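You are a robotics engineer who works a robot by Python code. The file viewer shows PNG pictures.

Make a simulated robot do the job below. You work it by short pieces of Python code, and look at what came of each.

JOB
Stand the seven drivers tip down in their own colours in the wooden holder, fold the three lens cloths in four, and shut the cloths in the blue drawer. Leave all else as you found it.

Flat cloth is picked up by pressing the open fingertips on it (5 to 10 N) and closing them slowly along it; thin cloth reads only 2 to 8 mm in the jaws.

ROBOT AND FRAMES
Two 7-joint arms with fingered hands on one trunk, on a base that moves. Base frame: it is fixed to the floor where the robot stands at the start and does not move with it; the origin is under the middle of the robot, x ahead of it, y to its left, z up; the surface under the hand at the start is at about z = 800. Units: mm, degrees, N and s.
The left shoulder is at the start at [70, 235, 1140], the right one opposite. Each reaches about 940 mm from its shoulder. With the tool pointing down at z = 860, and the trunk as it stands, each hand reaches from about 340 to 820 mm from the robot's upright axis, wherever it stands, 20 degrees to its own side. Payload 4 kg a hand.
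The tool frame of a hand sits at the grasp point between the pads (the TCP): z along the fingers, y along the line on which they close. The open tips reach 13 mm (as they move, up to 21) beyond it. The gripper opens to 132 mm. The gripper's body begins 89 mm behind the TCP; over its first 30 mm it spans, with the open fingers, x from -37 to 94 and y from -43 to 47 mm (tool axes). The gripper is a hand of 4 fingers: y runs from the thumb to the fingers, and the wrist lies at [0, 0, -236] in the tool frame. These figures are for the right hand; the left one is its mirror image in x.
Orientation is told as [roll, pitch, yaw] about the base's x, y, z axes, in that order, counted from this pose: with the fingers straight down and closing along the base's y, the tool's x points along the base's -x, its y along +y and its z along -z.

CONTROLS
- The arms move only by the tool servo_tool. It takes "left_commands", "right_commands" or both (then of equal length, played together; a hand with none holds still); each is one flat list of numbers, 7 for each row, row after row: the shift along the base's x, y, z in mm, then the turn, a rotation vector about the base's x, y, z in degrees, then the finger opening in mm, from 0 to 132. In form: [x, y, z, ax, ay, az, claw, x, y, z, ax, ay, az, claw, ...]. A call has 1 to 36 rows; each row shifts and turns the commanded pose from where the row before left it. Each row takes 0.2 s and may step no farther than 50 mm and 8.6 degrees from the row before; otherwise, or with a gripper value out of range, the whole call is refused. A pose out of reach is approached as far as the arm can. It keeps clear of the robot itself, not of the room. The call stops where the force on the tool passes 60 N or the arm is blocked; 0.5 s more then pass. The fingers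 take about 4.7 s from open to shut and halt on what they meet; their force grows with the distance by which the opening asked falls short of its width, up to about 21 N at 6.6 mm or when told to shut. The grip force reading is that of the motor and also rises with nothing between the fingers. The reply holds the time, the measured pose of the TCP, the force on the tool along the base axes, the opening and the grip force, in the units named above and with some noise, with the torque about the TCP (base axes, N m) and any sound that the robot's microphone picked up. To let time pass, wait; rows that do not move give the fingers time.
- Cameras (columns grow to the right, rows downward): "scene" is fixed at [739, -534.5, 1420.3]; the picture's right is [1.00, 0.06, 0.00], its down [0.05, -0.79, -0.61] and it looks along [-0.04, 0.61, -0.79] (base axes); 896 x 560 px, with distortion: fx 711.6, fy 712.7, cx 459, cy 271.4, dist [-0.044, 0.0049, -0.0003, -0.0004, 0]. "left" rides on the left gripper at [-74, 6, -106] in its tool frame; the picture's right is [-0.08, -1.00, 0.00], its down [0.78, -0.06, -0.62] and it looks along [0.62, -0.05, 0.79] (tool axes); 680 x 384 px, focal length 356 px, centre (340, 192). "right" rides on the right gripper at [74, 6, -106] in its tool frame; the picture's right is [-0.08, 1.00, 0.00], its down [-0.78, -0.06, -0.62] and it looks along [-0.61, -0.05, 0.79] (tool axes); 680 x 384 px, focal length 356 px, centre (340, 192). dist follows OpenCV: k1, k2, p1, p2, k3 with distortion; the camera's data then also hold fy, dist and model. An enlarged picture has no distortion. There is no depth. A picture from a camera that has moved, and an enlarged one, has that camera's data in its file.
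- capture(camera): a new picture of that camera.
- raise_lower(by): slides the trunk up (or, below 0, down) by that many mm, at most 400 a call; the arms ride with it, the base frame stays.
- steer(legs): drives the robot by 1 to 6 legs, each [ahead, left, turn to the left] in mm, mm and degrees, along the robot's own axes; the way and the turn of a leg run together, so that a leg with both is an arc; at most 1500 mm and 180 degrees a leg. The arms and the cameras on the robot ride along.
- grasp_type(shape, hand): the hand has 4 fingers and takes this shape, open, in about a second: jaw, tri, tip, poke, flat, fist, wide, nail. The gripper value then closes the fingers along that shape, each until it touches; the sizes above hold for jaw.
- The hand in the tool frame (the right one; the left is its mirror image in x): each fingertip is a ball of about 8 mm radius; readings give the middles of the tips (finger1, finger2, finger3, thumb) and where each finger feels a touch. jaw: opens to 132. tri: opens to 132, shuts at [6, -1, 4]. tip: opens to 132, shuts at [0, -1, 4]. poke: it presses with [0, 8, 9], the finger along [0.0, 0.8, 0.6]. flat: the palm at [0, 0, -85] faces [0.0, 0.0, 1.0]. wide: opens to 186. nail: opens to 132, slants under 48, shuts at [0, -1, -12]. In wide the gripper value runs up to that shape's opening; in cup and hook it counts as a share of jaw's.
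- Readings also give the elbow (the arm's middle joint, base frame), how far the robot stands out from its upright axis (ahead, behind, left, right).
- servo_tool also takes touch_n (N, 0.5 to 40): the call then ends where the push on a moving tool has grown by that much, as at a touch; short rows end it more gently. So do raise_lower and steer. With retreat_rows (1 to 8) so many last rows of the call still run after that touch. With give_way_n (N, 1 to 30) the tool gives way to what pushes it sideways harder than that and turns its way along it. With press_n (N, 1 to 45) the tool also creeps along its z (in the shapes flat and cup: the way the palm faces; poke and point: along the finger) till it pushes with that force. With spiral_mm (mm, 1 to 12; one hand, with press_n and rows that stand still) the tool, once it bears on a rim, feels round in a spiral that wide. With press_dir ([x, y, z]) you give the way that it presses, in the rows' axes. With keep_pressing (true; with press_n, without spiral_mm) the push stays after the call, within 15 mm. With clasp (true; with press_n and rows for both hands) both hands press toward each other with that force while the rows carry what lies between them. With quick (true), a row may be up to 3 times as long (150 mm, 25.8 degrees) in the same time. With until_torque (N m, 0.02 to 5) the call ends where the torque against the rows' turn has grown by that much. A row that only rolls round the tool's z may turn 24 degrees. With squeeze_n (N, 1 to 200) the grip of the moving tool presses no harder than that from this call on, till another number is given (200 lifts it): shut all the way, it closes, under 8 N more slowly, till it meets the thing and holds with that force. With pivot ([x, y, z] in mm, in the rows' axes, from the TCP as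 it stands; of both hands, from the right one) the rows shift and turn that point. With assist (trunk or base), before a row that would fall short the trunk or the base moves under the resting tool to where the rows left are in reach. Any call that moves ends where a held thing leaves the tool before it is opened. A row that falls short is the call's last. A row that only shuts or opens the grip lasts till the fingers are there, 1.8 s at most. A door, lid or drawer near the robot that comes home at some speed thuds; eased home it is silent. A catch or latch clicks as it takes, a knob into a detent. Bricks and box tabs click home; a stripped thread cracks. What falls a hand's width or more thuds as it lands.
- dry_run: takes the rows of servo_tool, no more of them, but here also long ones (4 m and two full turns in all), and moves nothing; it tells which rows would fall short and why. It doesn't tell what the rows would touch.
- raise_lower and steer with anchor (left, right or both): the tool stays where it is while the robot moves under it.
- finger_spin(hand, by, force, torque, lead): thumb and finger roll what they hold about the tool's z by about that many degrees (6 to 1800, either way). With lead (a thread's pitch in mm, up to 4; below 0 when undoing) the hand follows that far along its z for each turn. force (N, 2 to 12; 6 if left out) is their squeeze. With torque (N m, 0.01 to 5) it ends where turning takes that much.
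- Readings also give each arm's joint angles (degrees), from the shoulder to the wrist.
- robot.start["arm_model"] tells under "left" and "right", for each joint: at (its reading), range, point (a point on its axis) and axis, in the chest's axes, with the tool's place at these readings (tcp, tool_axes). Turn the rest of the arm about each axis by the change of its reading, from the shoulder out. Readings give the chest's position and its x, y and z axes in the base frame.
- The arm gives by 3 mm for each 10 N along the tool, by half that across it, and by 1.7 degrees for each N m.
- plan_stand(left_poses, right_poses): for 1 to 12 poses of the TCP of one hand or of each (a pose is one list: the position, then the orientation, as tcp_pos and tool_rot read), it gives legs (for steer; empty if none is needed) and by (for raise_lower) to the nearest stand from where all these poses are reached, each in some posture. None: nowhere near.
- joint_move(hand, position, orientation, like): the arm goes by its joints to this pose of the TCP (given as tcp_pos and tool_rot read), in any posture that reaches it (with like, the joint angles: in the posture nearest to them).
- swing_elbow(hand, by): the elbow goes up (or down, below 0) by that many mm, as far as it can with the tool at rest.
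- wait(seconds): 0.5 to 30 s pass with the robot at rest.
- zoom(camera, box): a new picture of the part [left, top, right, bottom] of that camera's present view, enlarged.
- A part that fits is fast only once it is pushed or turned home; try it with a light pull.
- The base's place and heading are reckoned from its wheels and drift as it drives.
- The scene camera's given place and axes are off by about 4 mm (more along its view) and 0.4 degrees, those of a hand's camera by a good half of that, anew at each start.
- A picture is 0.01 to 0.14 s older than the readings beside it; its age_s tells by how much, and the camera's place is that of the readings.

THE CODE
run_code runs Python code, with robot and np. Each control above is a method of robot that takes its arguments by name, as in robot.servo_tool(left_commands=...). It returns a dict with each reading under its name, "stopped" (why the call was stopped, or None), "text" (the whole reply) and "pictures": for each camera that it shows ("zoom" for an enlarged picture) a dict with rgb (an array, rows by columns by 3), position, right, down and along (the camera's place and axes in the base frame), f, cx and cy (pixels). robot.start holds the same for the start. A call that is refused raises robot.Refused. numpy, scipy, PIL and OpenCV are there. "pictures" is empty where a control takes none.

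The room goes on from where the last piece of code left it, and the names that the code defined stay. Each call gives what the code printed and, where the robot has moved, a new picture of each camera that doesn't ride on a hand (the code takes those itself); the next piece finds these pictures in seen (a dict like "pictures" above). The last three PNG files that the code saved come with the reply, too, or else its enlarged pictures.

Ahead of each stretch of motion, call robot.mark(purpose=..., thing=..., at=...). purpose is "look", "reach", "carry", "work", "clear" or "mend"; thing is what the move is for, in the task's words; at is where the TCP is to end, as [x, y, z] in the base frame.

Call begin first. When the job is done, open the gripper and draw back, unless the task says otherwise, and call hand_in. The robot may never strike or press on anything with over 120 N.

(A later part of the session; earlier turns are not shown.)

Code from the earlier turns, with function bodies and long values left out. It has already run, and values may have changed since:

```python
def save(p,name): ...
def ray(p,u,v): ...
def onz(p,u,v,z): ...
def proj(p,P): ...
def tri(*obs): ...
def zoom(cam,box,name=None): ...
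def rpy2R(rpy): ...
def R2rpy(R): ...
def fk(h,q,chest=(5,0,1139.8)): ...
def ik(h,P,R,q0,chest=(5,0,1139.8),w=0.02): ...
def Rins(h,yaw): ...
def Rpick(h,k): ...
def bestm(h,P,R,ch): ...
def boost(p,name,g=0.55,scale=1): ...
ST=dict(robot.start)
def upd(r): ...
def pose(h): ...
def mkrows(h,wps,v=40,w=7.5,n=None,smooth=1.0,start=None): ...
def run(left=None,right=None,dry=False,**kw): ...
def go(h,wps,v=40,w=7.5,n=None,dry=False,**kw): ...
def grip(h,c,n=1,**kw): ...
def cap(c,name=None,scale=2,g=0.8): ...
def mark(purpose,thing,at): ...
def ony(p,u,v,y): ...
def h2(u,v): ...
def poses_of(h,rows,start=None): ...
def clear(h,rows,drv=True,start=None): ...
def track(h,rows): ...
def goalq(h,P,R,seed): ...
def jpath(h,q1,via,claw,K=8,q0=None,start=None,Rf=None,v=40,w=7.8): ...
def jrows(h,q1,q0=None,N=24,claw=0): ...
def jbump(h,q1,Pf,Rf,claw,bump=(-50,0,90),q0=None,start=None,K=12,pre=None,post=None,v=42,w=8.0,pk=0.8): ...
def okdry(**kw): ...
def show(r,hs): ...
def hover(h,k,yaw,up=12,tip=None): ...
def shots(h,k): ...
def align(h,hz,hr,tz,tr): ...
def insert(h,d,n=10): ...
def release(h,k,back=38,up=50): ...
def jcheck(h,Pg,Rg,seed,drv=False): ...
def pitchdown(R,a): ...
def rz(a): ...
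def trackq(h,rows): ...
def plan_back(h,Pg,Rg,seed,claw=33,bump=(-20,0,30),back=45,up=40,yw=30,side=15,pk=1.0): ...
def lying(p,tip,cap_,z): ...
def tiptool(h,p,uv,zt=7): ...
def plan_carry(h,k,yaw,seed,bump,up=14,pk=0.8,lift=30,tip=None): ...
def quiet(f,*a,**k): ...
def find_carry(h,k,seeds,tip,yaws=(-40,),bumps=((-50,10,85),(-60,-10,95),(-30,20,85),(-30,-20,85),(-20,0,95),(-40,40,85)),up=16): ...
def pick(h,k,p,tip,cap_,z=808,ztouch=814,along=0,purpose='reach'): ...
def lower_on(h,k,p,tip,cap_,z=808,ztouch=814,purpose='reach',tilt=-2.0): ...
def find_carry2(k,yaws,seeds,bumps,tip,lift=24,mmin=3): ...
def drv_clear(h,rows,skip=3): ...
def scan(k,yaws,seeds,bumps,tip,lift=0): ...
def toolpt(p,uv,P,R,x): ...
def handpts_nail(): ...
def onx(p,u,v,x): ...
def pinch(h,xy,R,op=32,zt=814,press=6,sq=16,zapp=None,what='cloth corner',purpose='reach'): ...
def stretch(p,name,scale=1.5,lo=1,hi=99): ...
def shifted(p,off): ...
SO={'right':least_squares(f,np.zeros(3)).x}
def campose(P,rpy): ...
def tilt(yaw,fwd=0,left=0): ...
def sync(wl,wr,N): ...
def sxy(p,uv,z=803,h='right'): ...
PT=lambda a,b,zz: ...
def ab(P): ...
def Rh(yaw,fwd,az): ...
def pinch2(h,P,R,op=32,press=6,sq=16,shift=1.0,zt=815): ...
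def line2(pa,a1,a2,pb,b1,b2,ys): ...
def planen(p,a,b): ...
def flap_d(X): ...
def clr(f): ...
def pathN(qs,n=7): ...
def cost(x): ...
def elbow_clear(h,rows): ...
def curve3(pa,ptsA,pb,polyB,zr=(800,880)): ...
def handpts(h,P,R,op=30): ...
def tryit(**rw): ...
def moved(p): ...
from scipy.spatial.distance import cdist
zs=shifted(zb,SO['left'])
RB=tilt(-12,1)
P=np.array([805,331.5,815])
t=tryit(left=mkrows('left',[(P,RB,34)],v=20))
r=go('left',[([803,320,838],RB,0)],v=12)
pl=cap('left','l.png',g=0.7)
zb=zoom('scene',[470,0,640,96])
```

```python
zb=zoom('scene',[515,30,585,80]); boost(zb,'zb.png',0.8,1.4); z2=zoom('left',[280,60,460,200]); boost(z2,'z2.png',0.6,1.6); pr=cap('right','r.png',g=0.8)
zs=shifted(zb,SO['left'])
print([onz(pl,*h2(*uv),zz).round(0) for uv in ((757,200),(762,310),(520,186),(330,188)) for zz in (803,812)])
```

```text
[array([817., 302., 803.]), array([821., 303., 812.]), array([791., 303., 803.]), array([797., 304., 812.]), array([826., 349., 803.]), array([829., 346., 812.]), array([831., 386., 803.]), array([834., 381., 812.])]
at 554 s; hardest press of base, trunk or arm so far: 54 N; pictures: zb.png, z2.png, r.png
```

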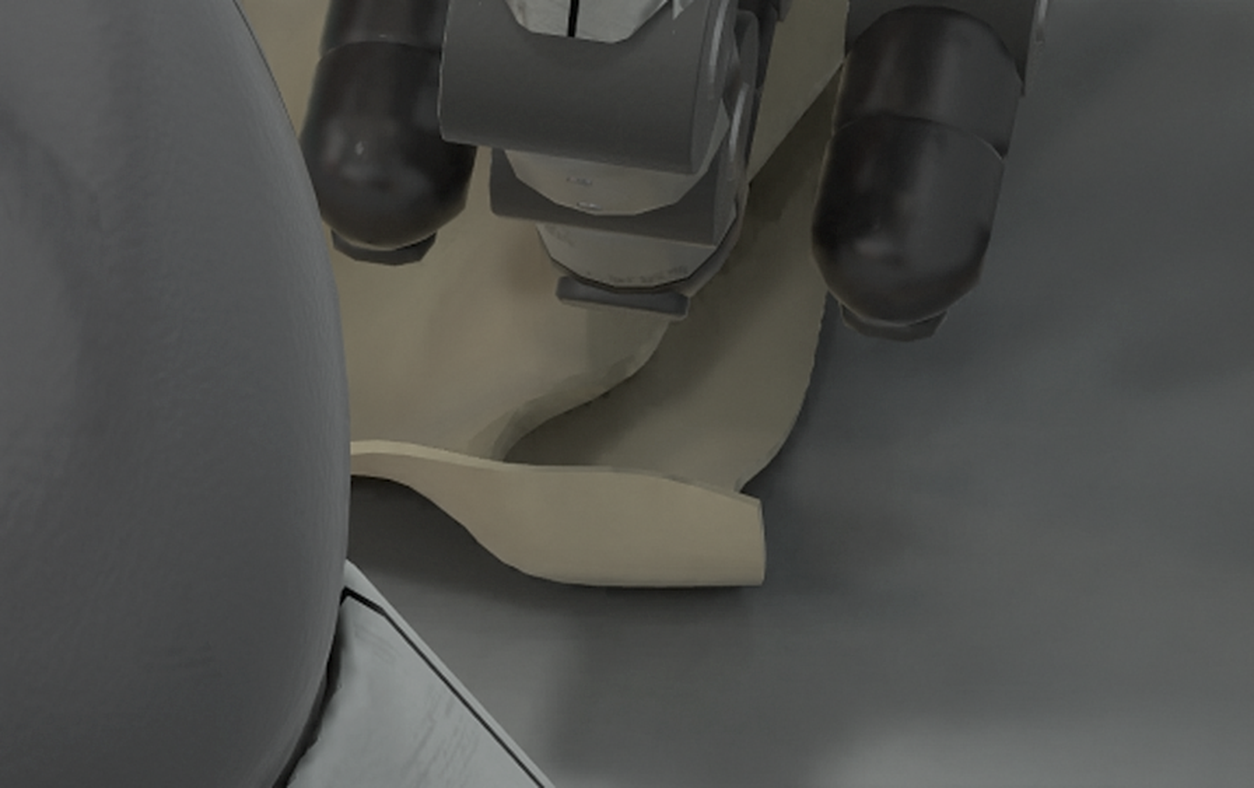

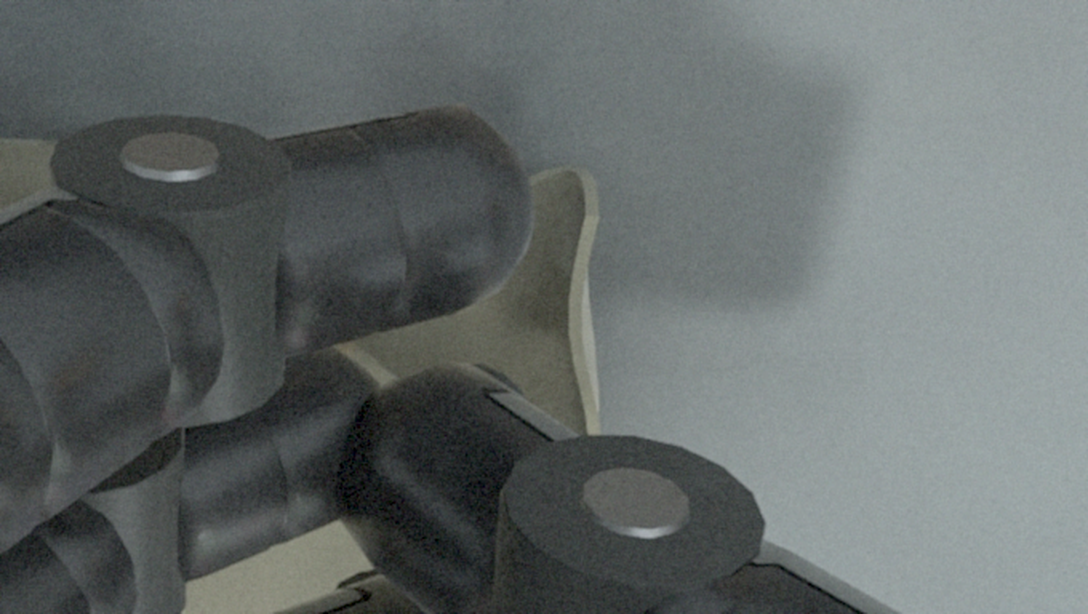

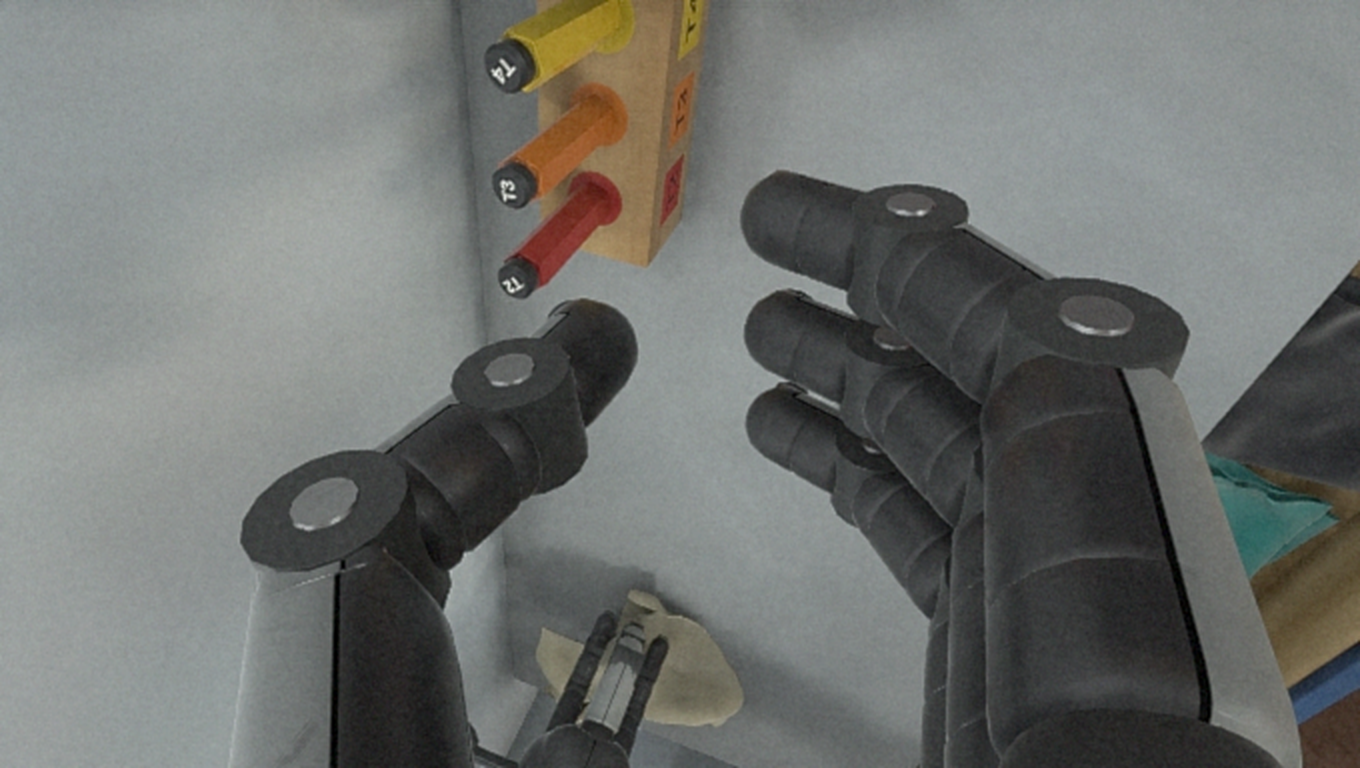

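```python
print(tri((z2,594/1.6,215/1.6),(zs,760/1.4,500/1.4)))
E=curve3(z2,np.array([(582,270),(574,320),(585,400)])/1.6,zs,np.array([(760,500),(650,476),(520,465),(440,446),(360,445)])/1.4,zr=(800,835))
print(tri((z2,585/1.6,172/1.6),(zs,762/1.4,580/1.4)))
```

```text
(array([817.19, 302.62, 815.46]), [1.19, 1.19])
[364. 169.] 0.5 [813.8 303.6 816. ]
[359. 200.] 1.9 [809.3 304.6 816.5]
[366. 250.] 1.1 [801.7 304.3 817.5]
(array([817.98, 302.47, 807.34]), [0.82, 0.82])
at 554 s; hardest press of base, trunk or arm so far: 54 N; pictures: none, as the robot has not moved
```

```python
RB=tilt(-7,0); P=np.array([801.5,313,815])
mark('mend','beige cloth, pinch the corner again',P)
r=go('left',[([802,314,834],RB,22),([801.5,313,832],RB,32)],v=5,w=2.5,n=6)
r=pinch2('left',P,RB,op=32,press=5,sq=14,zt=813)
r=run(left=[[0,0,0,0,0,0,0]]*2,squeeze_n=14); print(r['left_fingertips'])
pl=cap('left','l.png',g=0.7); zb=zoom('scene',[505,20,595,85]); boost(zb,'zb.png',0.8,1.4)
```

```text
t 555.4 stopped: None
  left [801.2, 312.8, 832.1] [0.0, 0.0, -7.2] F [0.1, 0.0, 0.1] op 29.6 g 0.1 q [106, 24, -129, 57, -70, 29, -154] el [514, 362, 1208]
t 556.1 stopped: None
  left [802.0, 313.2, 819.9] [0.0, 0.1, -6.7] F [0.1, -0.1, 0.0] op 31.7 g 0.1 q [104, 24, -129, 56, -69, 29, -154] el [516, 361, 1200]
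t 559.0 stopped: None
  left [800.1, 300.2, 814.6] [0.2, -0.1, -6.7] F [0.1, 1.1, 7.2] op 0.0 g 8.8 q [104, 24, -128, 57, -69, 27, -152] el [518, 358, 1198]
[[-23.1, 2.2, 5.6], [-0.2, 12.6, 6.3], [22.8, 2.9, 6.8], [-0.2, -6.8, 4.5]]
t 559.8 stopped: None
  left [800.0, 298.7, 814.6] [0.1, -0.1, -6.7] F [0.1, -0.6, 6.0] op 0.0 g 14.2 q [104, 24, -128, 57, -69, 27, -152] el [518, 357, 1198]
   ['left_mean force: [0.01, -0.34, 5.82]', 'right_mean force: [-0.4, -0.39, 0.16]']
[[-22.4, -5.6, 1.1], [-0.1, 12.7, 6.1], [23.0, -3.7, 2.1], [-0.2, -3.5, 2.5]]
at 560 s; hardest press of base, trunk or arm so far: 54 N; pictures: scene, l.png, zb.png
```

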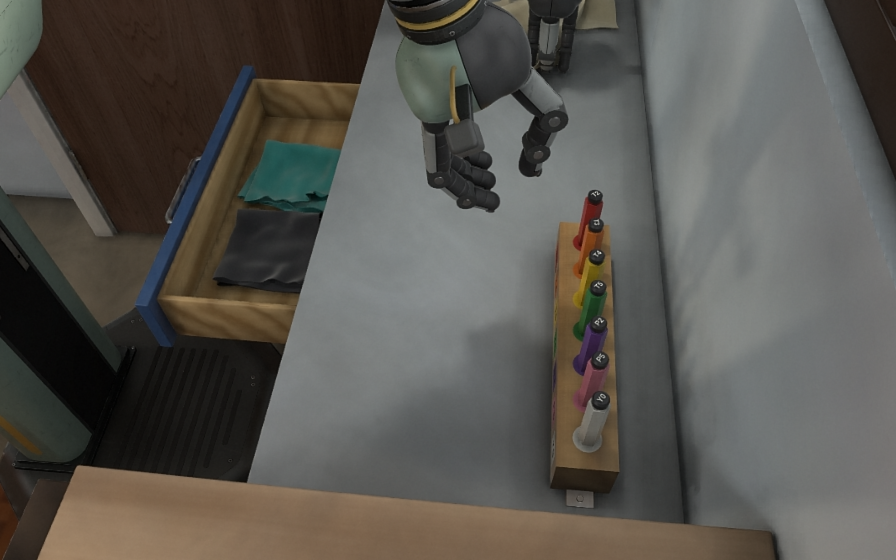

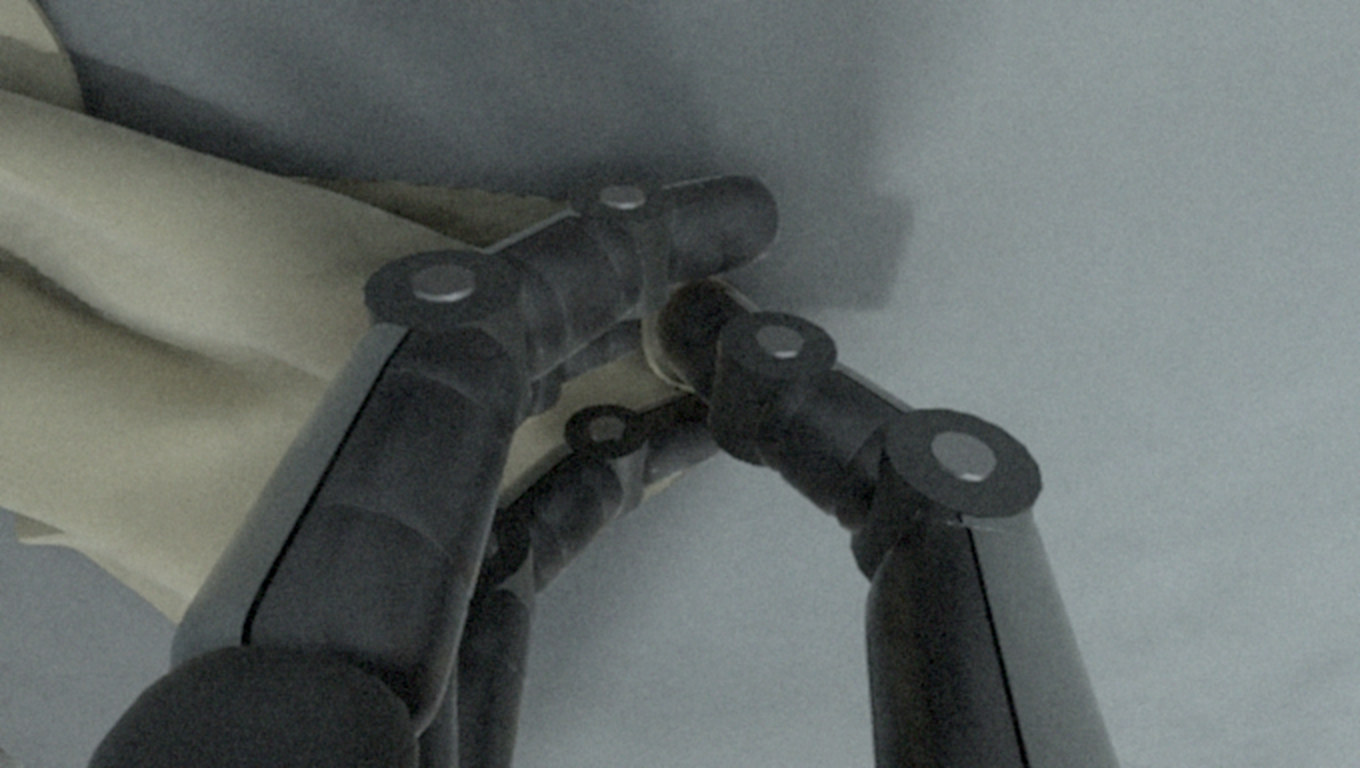

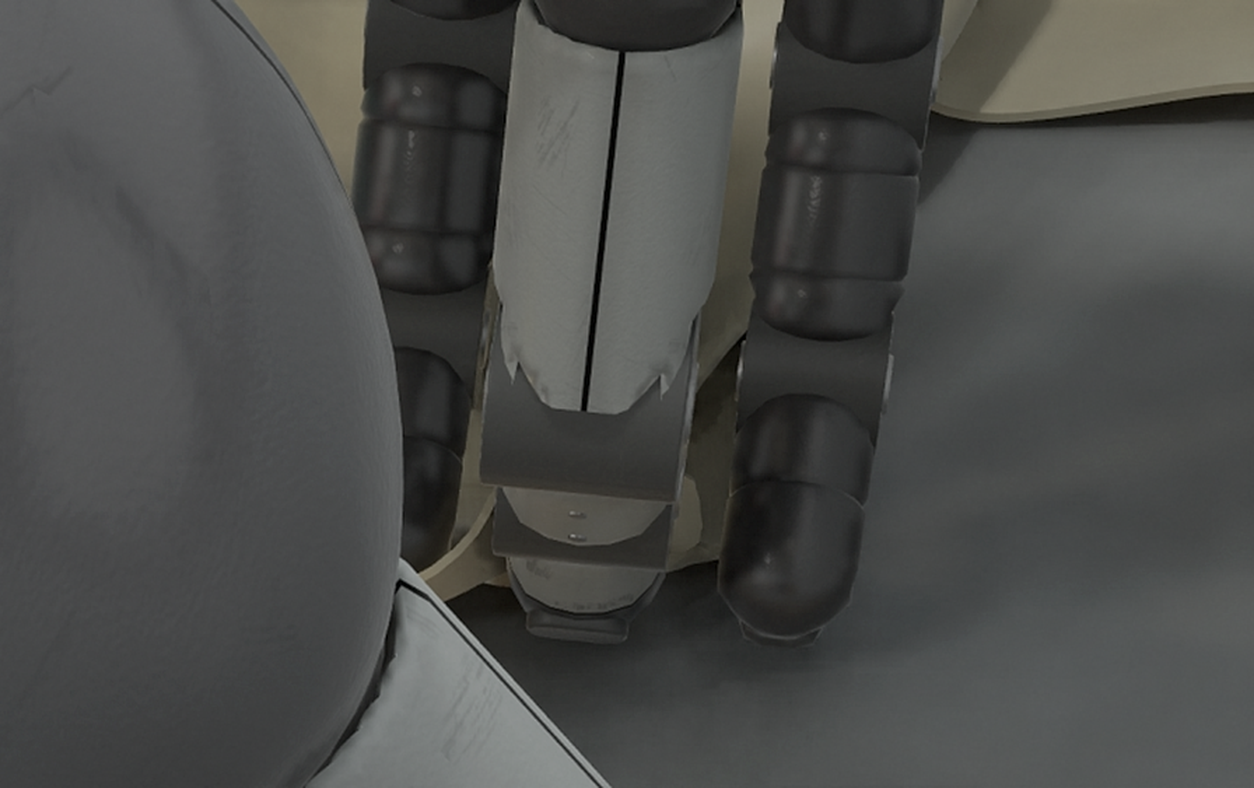

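```python
w=[([799,301,845],RB,0),([790,295,930],tilt(15,6),0),([762,250,1050],tilt(55,18),0),([725,190,1150],Rh(90,30,0),0)]
rows=mkrows('left',w,v=18,w=6); t=tryit(left=rows); print(t,len(rows)); c=elbow_clear('left',rows)
if t=='OK' and c>20:
    mark('carry','beige cloth, lift by its corner',w[-1][0]); r=run(left=rows); print(r['left_fingertips']); robot.wait(seconds=0.6)
    pl=cap('left','l.png',g=0.7); pr=cap('right','r.png',g=0.8)
```

```text
OK 23
elbow: flap 657 left wall 119 q end [ 139.   34. -107.   99.  -81.   14.  -26.] [ 399.  412. 1362.]
t 564.8 stopped: None
  left [725.7, 190.5, 1147.6] [-29.8, 0.0, 89.8] F [0.0, 0.0, -0.6] op 0.0 g 14.3 q [148, 32, -119, 102, -72, 20, -23] el [373, 403, 1390]
[[-22.4, -5.6, 1.1], [0.0, 15.2, 5.5], [23.1, -5.7, 2.3], [-0.2, -0.3, 1.8]]
at 567 s; hardest press of base, trunk or arm so far: 54 N; pictures: scene, l.png, r.png
```

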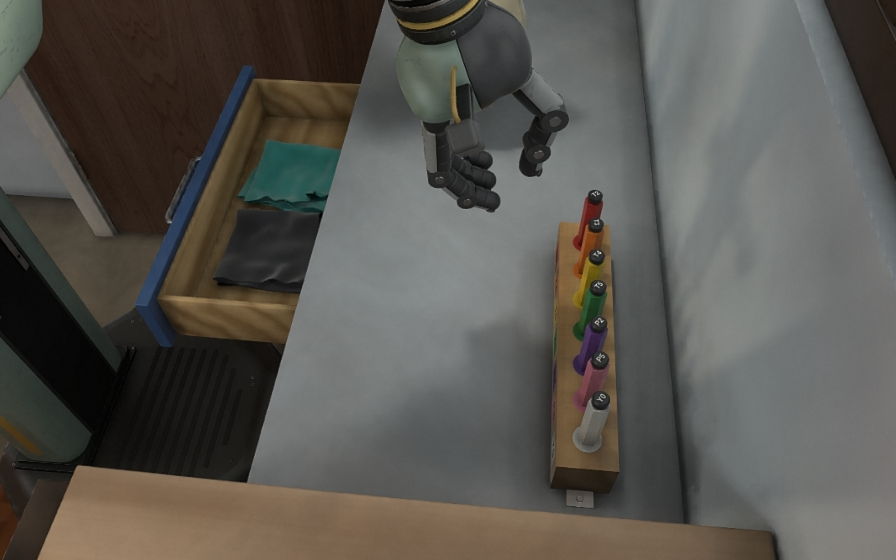

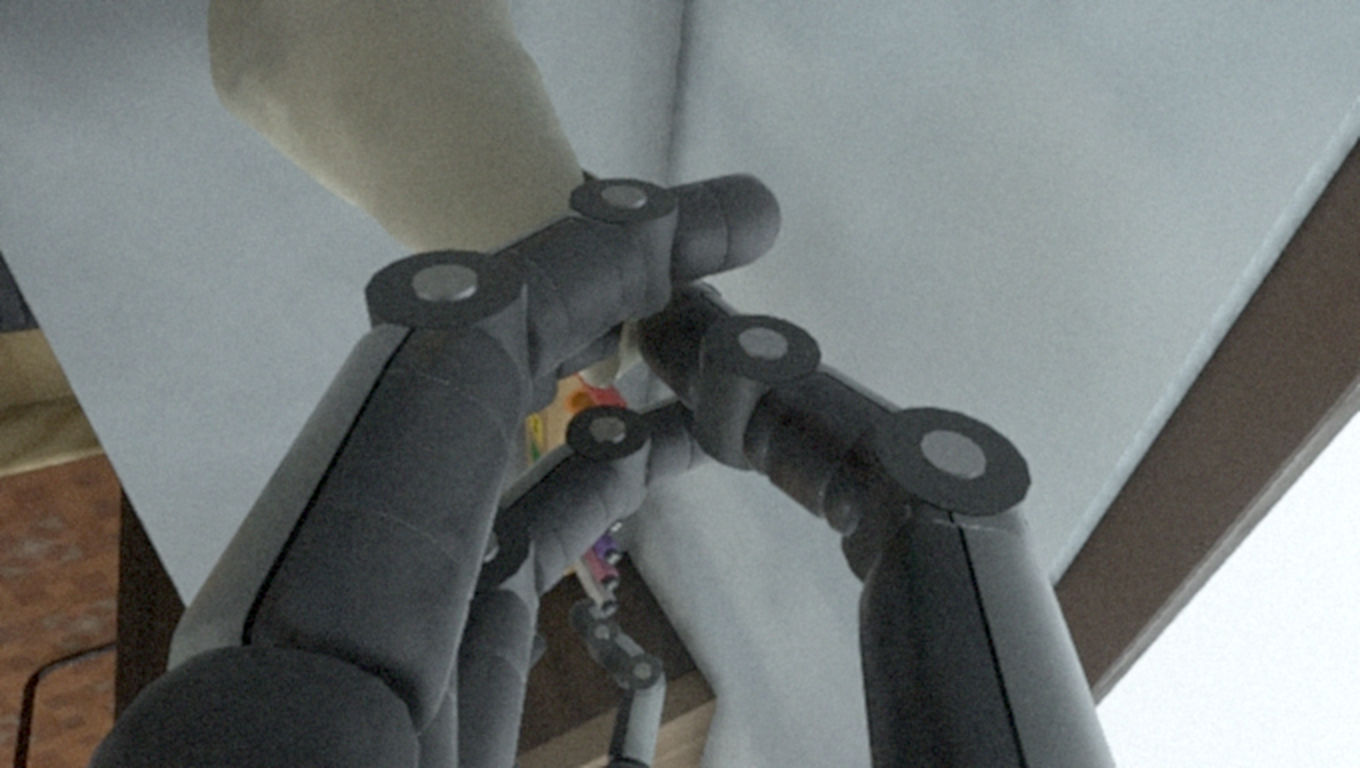

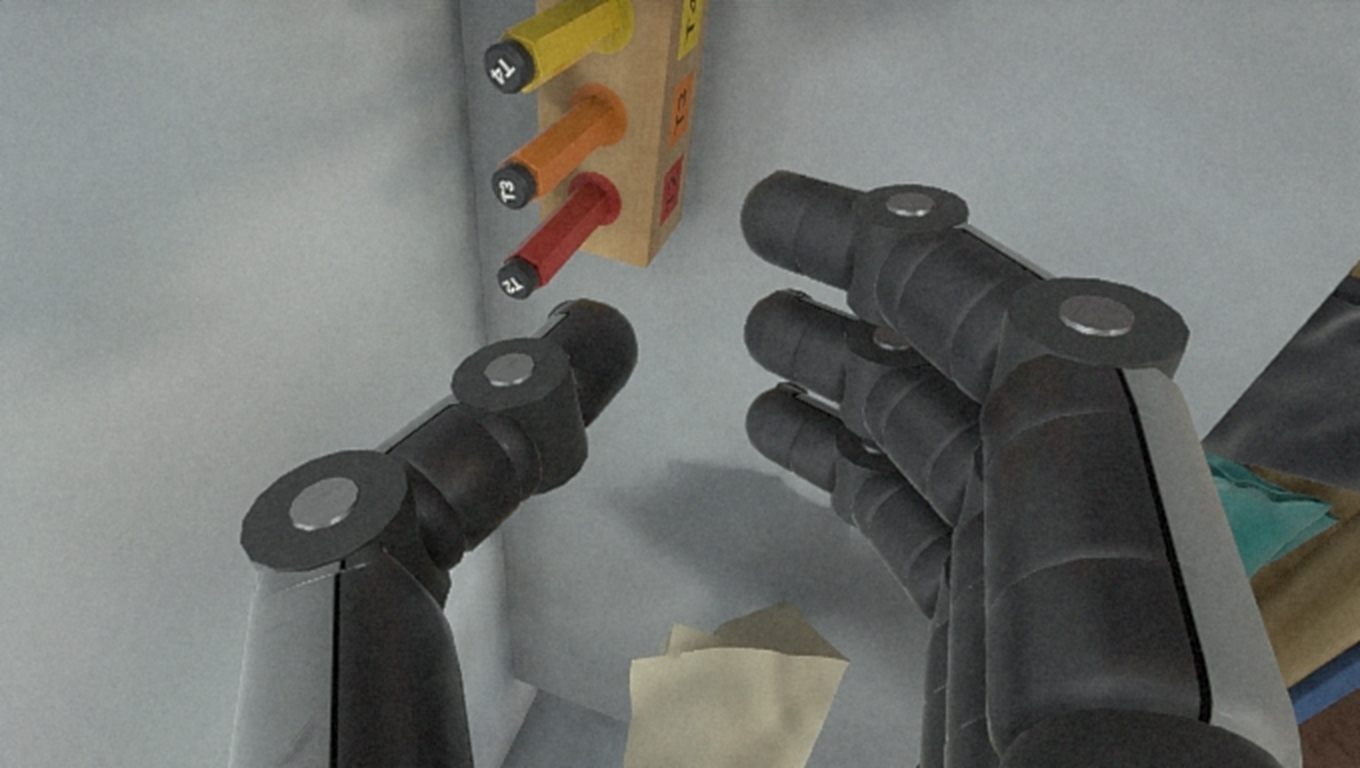

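```python
Pl=pose('left')[0]; pr0=pr
for nm,uv in (('C',(632,659)),('fold',(849,661)),('edge',(624,768)),('bottom',(783,603)),('other',(676,626))):
    o,d=ray(pr,*h2(*uv)); print(nm,[((o+d*t).round(0).tolist(),int(np.linalg.norm(o+d*t-Pl))) for t in (360,390,420,450,480)])
z2=zoom('right',[290,280,450,384]); boost(z2,'z2.png',0.9,1.6); z3=zoom('left',[270,130,400,230]); boost(z3,'z3.png',0.6,1.5)
```

```text
C [([769.0, 127.0, 949.0], 212), ([773.0, 154.0, 936.0], 219), ([777.0, 181.0, 923.0], 230), ([781.0, 207.0, 910.0], 244), ([785.0, 234.0, 896.0], 261)]
fold [([673.0, 112.0, 922.0], 244), ([669.0, 138.0, 907.0], 252), ([665.0, 163.0, 891.0], 264), ([661.0, 188.0, 876.0], 279), ([657.0, 214.0, 860.0], 296)]
edge [([757.0, 146.0, 989.0], 167), ([760.0, 174.0, 979.0], 172), ([762.0, 202.0, 969.0], 182), ([765.0, 230.0, 959.0], 196), ([768.0, 258.0, 949.0], 214)]
bottom [([708.0, 107.0, 908.0], 254), ([707.0, 131.0, 891.0], 263), ([706.0, 156.0, 874.0], 276), ([705.0, 181.0, 858.0], 290), ([704.0, 206.0, 841.0], 307)]
other [([754.0, 119.0, 930.0], 230), ([757.0, 145.0, 916.0], 238), ([759.0, 171.0, 901.0], 249), ([762.0, 197.0, 886.0], 264), ([765.0, 223.0, 871.0], 281)]
at 569 s; hardest press of base, trunk or arm so far: 54 N; pictures: z2.png, z3.png
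```

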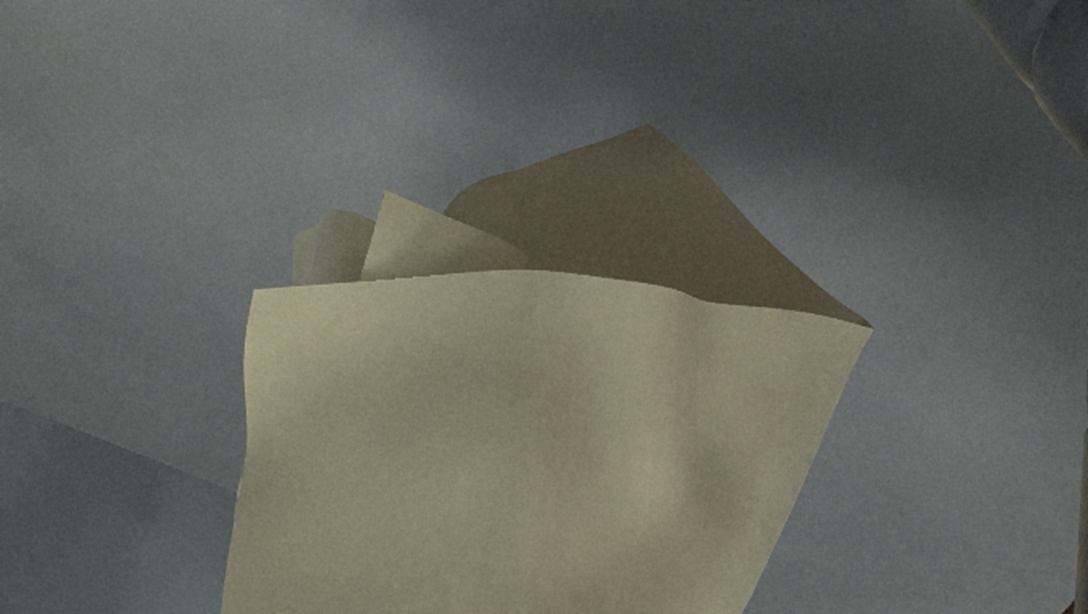

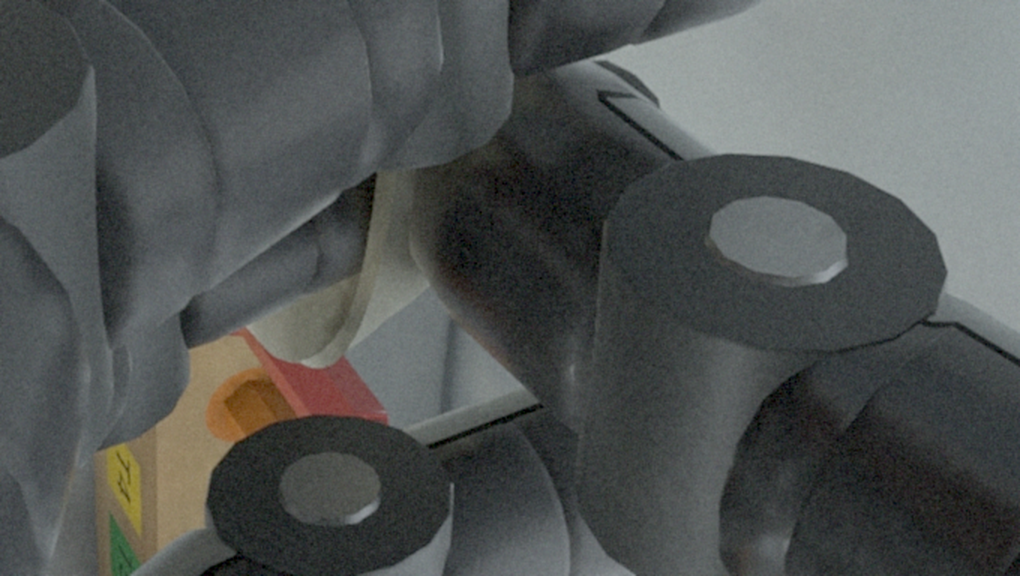

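```python
PR0,RR0=pose('left')
RRg=tilt(90,0,60)
wl=[(PR0,tilt(50,27),0),(PR0+[0,0,-2],tilt(12,24),0)]; wr=[([728,-45,985],tilt(95,9,30),28),([712,40,952],RRg,32)]
rw=sync(wl,wr,16); t=tryit(**rw); print(t); c=min(elbow_clear('left',rw['left']),elbow_clear('right',rw['right']))
pa=poses_of('left',rw['left']); pb=poses_of('right',rw['right']); print(min(cdist(handpts('left',*a,0),handpts('right',*b,30)).min() for a,b in zip(pa,pb)), max(handpts('right',*b,30)[:,0].max() for b in pb))
if t=='OK' and c>20:
    mark('reach','beige cloth, second corner',wr[-1][0]); r=run(**rw); robot.wait(seconds=0.6)
    pl=cap('left','l.png',g=0.7); pr=cap('right','r.png',g=0.9)
```

```text
left max step 0.4 5.6
right max step 13.8 4.5
OK
elbow: flap 701 left wall 142 q end [ 151.   25. -130.   96.  -64.   31. -102.] [ 364.  369. 1414.]
elbow: flap 95 left wall 888 q end [  95.   39. -102.   93.  -25.   32.  -17.] [ 483. -421. 1156.]
193.81451758580857 796.9059584291562
t 572.5 stopped: None
  left [724.3, 190.8, 1145.9] [-5.8, -23.6, 13.4] F [-0.2, 0.1, -0.5] op 0.0 g 13.4 q [150, 28, -126, 98, -68, 29, -102] el [368, 381, 1405]
  right [711.2, 40.0, 952.2] [0.3, -60.0, 89.5] F [-0.6, -1.6, 0.5] op 28.1 g 0.1 q [95, 39, -102, 94, -24, 32, -16] el [480, -424, 1157]
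at 574 s; hardest press of base, trunk or arm so far: 54 N; pictures: scene, l.png, r.png
```

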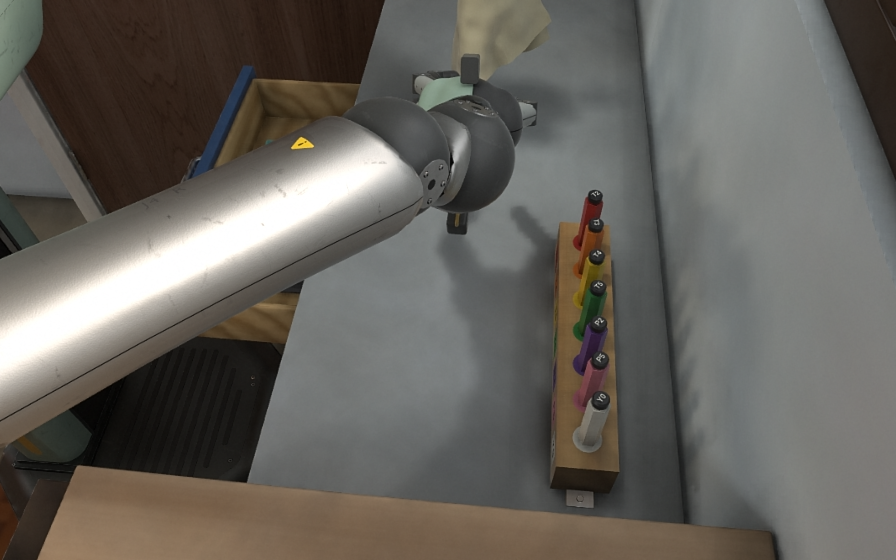

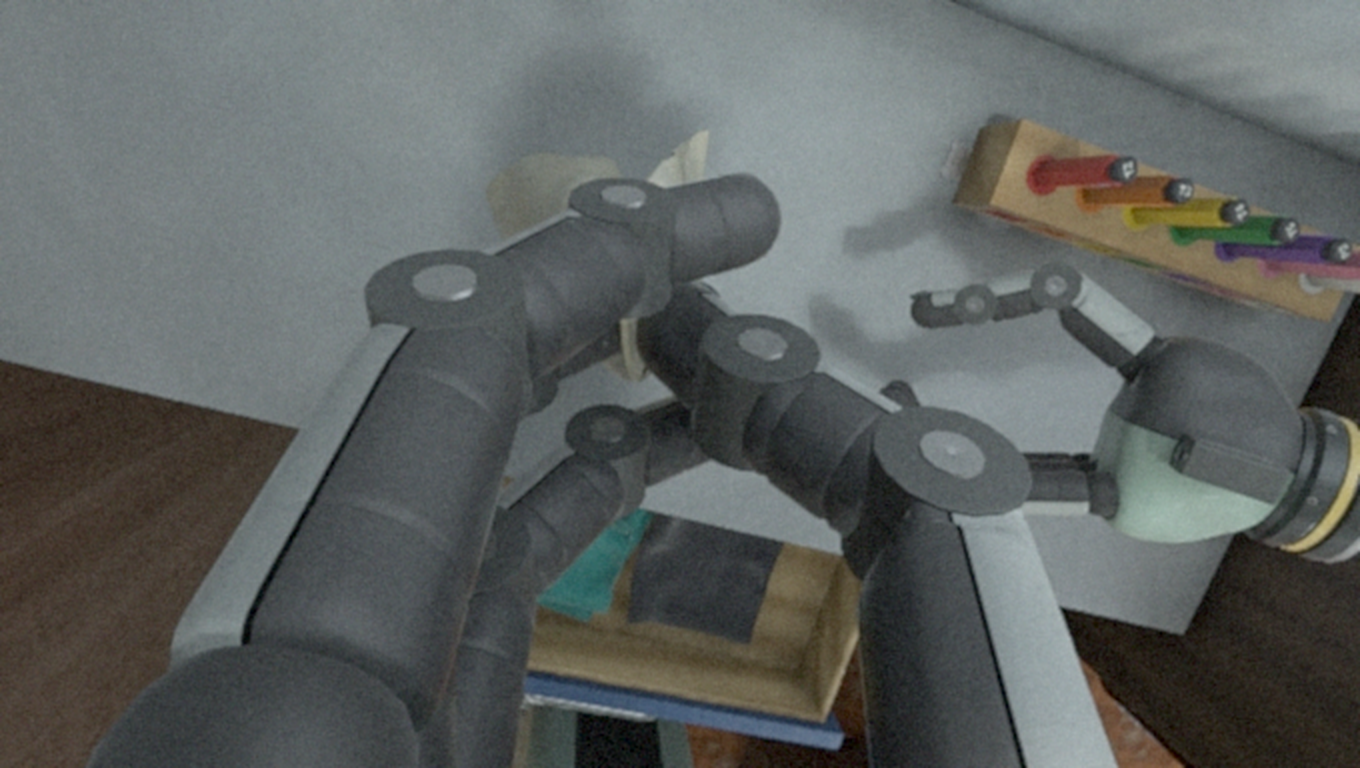

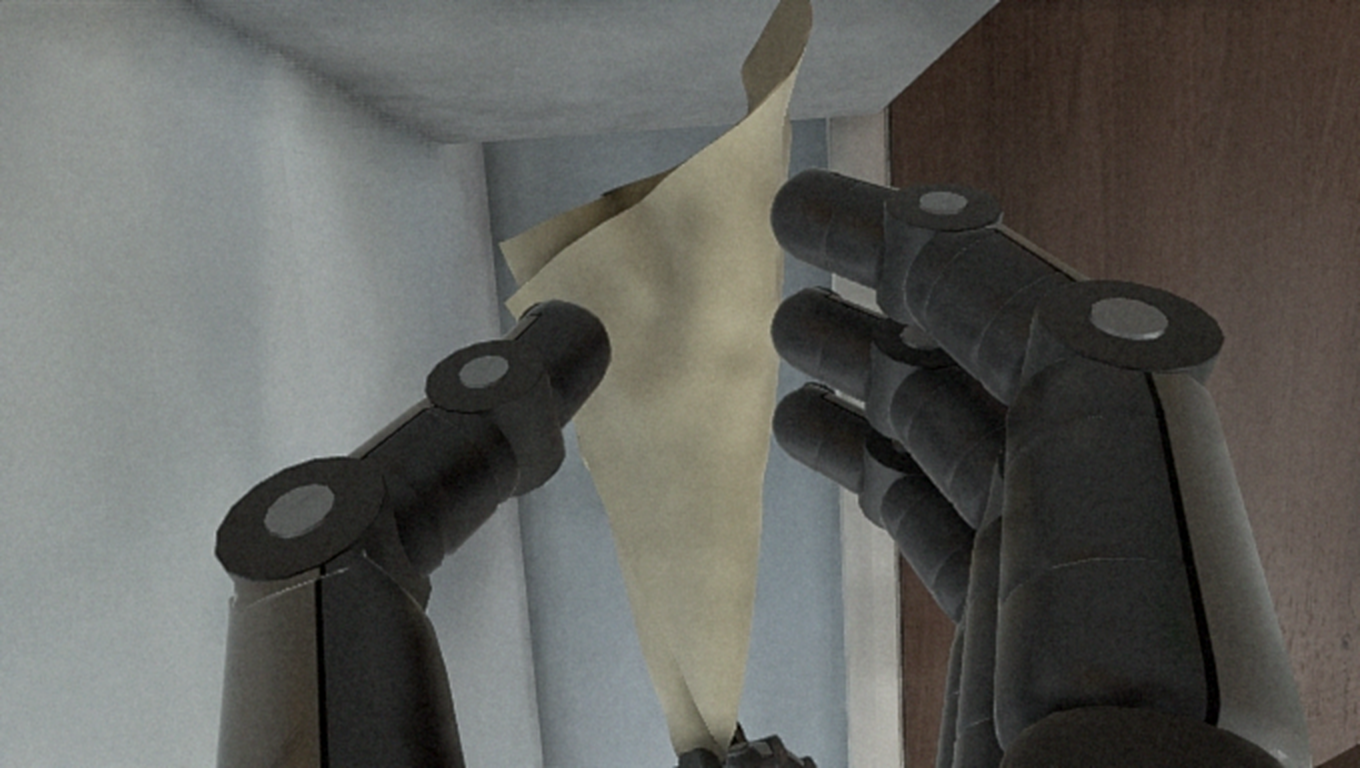

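```python
z=zoom('scene',[420,0,600,110]); boost(z,'z.png',0.8,1.4); z3=zoom('left',[230,40,400,136]); boost(z3,'z3.png',0.7,1.6); z2=zoom('right',[220,0,460,200]); boost(z2,'z2.png',0.9,1.6)
ps=shifted(seen['scene'],SO['right'])
for a in ((505,304),(499,243)):
    for b in ((551,22),(547,44)): print(a,b,tri((pr,*h2(*a)),(ps,*b)))
    for b in ((708,131),(695,135)): print(a,'L',b,tri((pr,*h2(*a)),(pl,*h2(*b))))
```

```text
(505, 304) (551, 22) (array([790.34, 199.25, 944.76]), [0.42, 0.42])
(505, 304) (547, 44) (array([782.2 , 159.81, 943.4 ]), [3.79, 3.79])
(505, 304) L (708, 131) (array([784.05, 170.67, 944.96]), [2.4, 2.4])
(505, 304) L (695, 135) (array([783.06, 175.07, 944.65]), [0.19, 0.19])
(499, 243) (551, 22) (array([797.03, 236.07, 919.07]), [3.55, 3.55])
(499, 243) (547, 44) (array([787.72, 190.38, 921.03]), [0.53, 0.53])
(499, 243) L (708, 131) (array([785.03, 168.27, 923.4 ]), [4.15, 4.15])
(499, 243) L (695, 135) (array([784.  , 172.96, 922.72]), [1.82, 1.82])
at 578 s; hardest press of base, trunk or arm so far: 54 N; pictures: z.png, z3.png, z2.png
```

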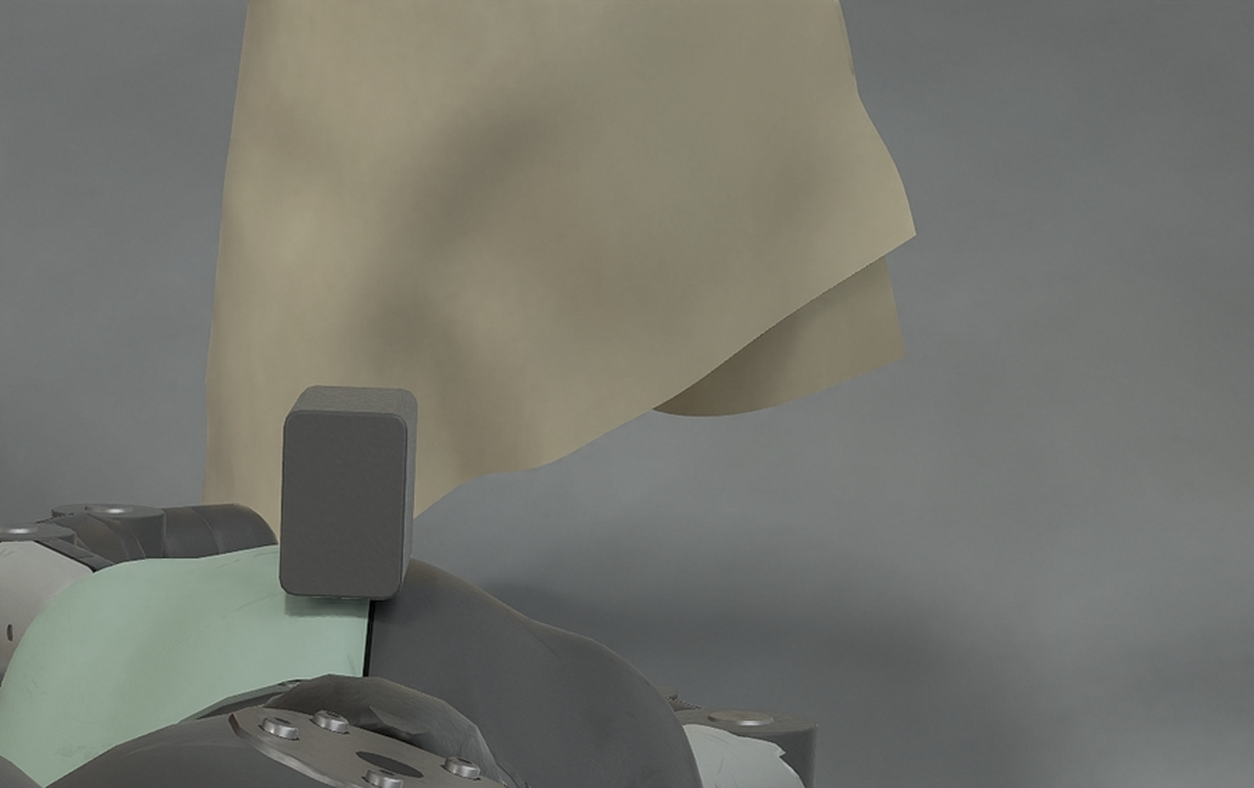

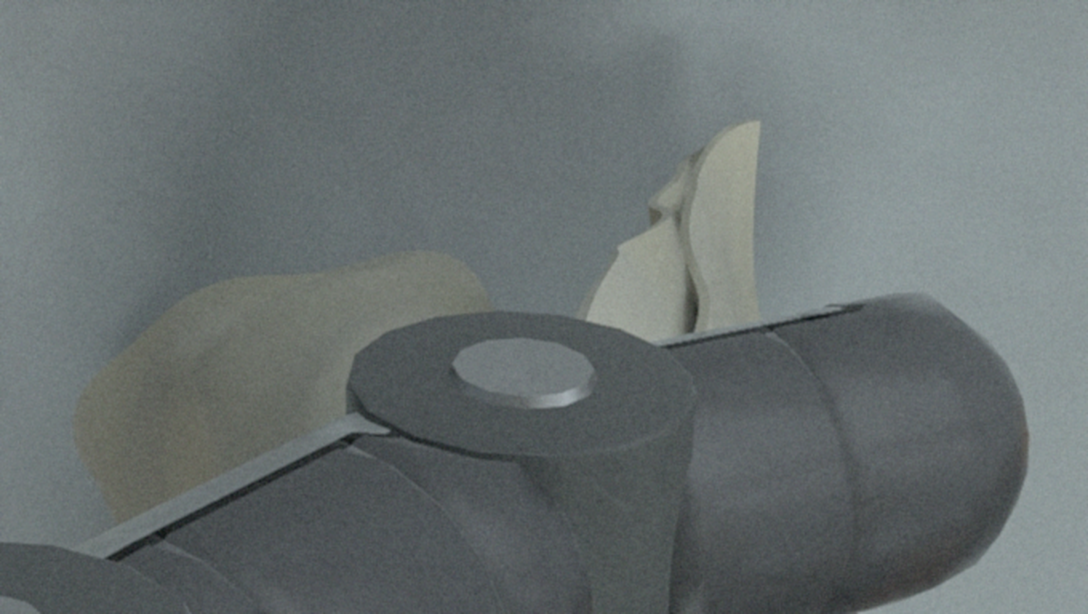

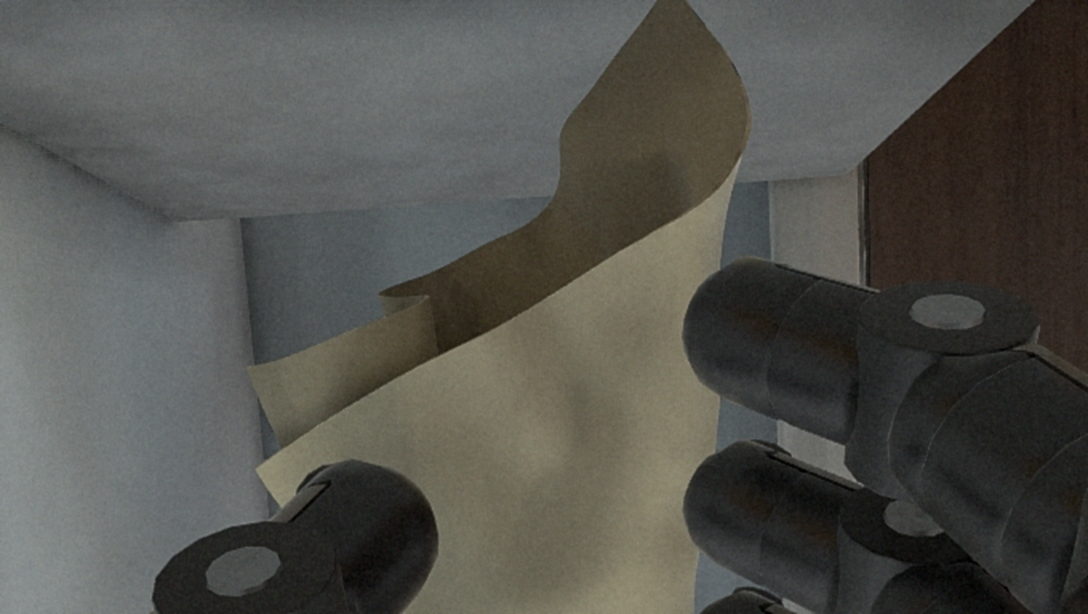

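```python
zs=shifted(z,SO['right'])
print(tri((z2,256/1.6,469/1.6),(zs,916/1.4,235/1.4),(z3,760/1.6,122/1.6)))
print(tri((z2,247/1.6,367/1.6),(zs,904/1.4,356/1.4),(z3,618/1.6,248/1.6)))
pr=cap('right','r.png',g=0.9); z4=zoom('right',[300,290,430,384]); boost(z4,'z4.png',0.6,1.6); z3=zoom('left',[270,130,400,230]); boost(z3,'z3.png',0.6,1.5)
print(robot.start['arm_model']['left']['range'], ST['left_fingertips'])
```

```text
(array([789.57, 176.43, 945.67]), [1.9, 1.49, 0.84])
(array([784.18, 185.55, 918.31]), [5.88, 7.92, 13.53])
[[-66.0, 170.0], [-23.0, 147.0], [-147.0, 147.0], [2.0, 144.0], [-84.0, 84.0], [-115.0, 115.0], [-172.0, 172.0]] [[-22.4, -5.6, 1.1], [-0.3, 14.9, 6.9], [23.1, -5.7, 2.3], [0.0, 0.7, 1.3]]
at 578 s; hardest press of base, trunk or arm so far: 54 N; pictures: r.png, z4.png, z3.png
```

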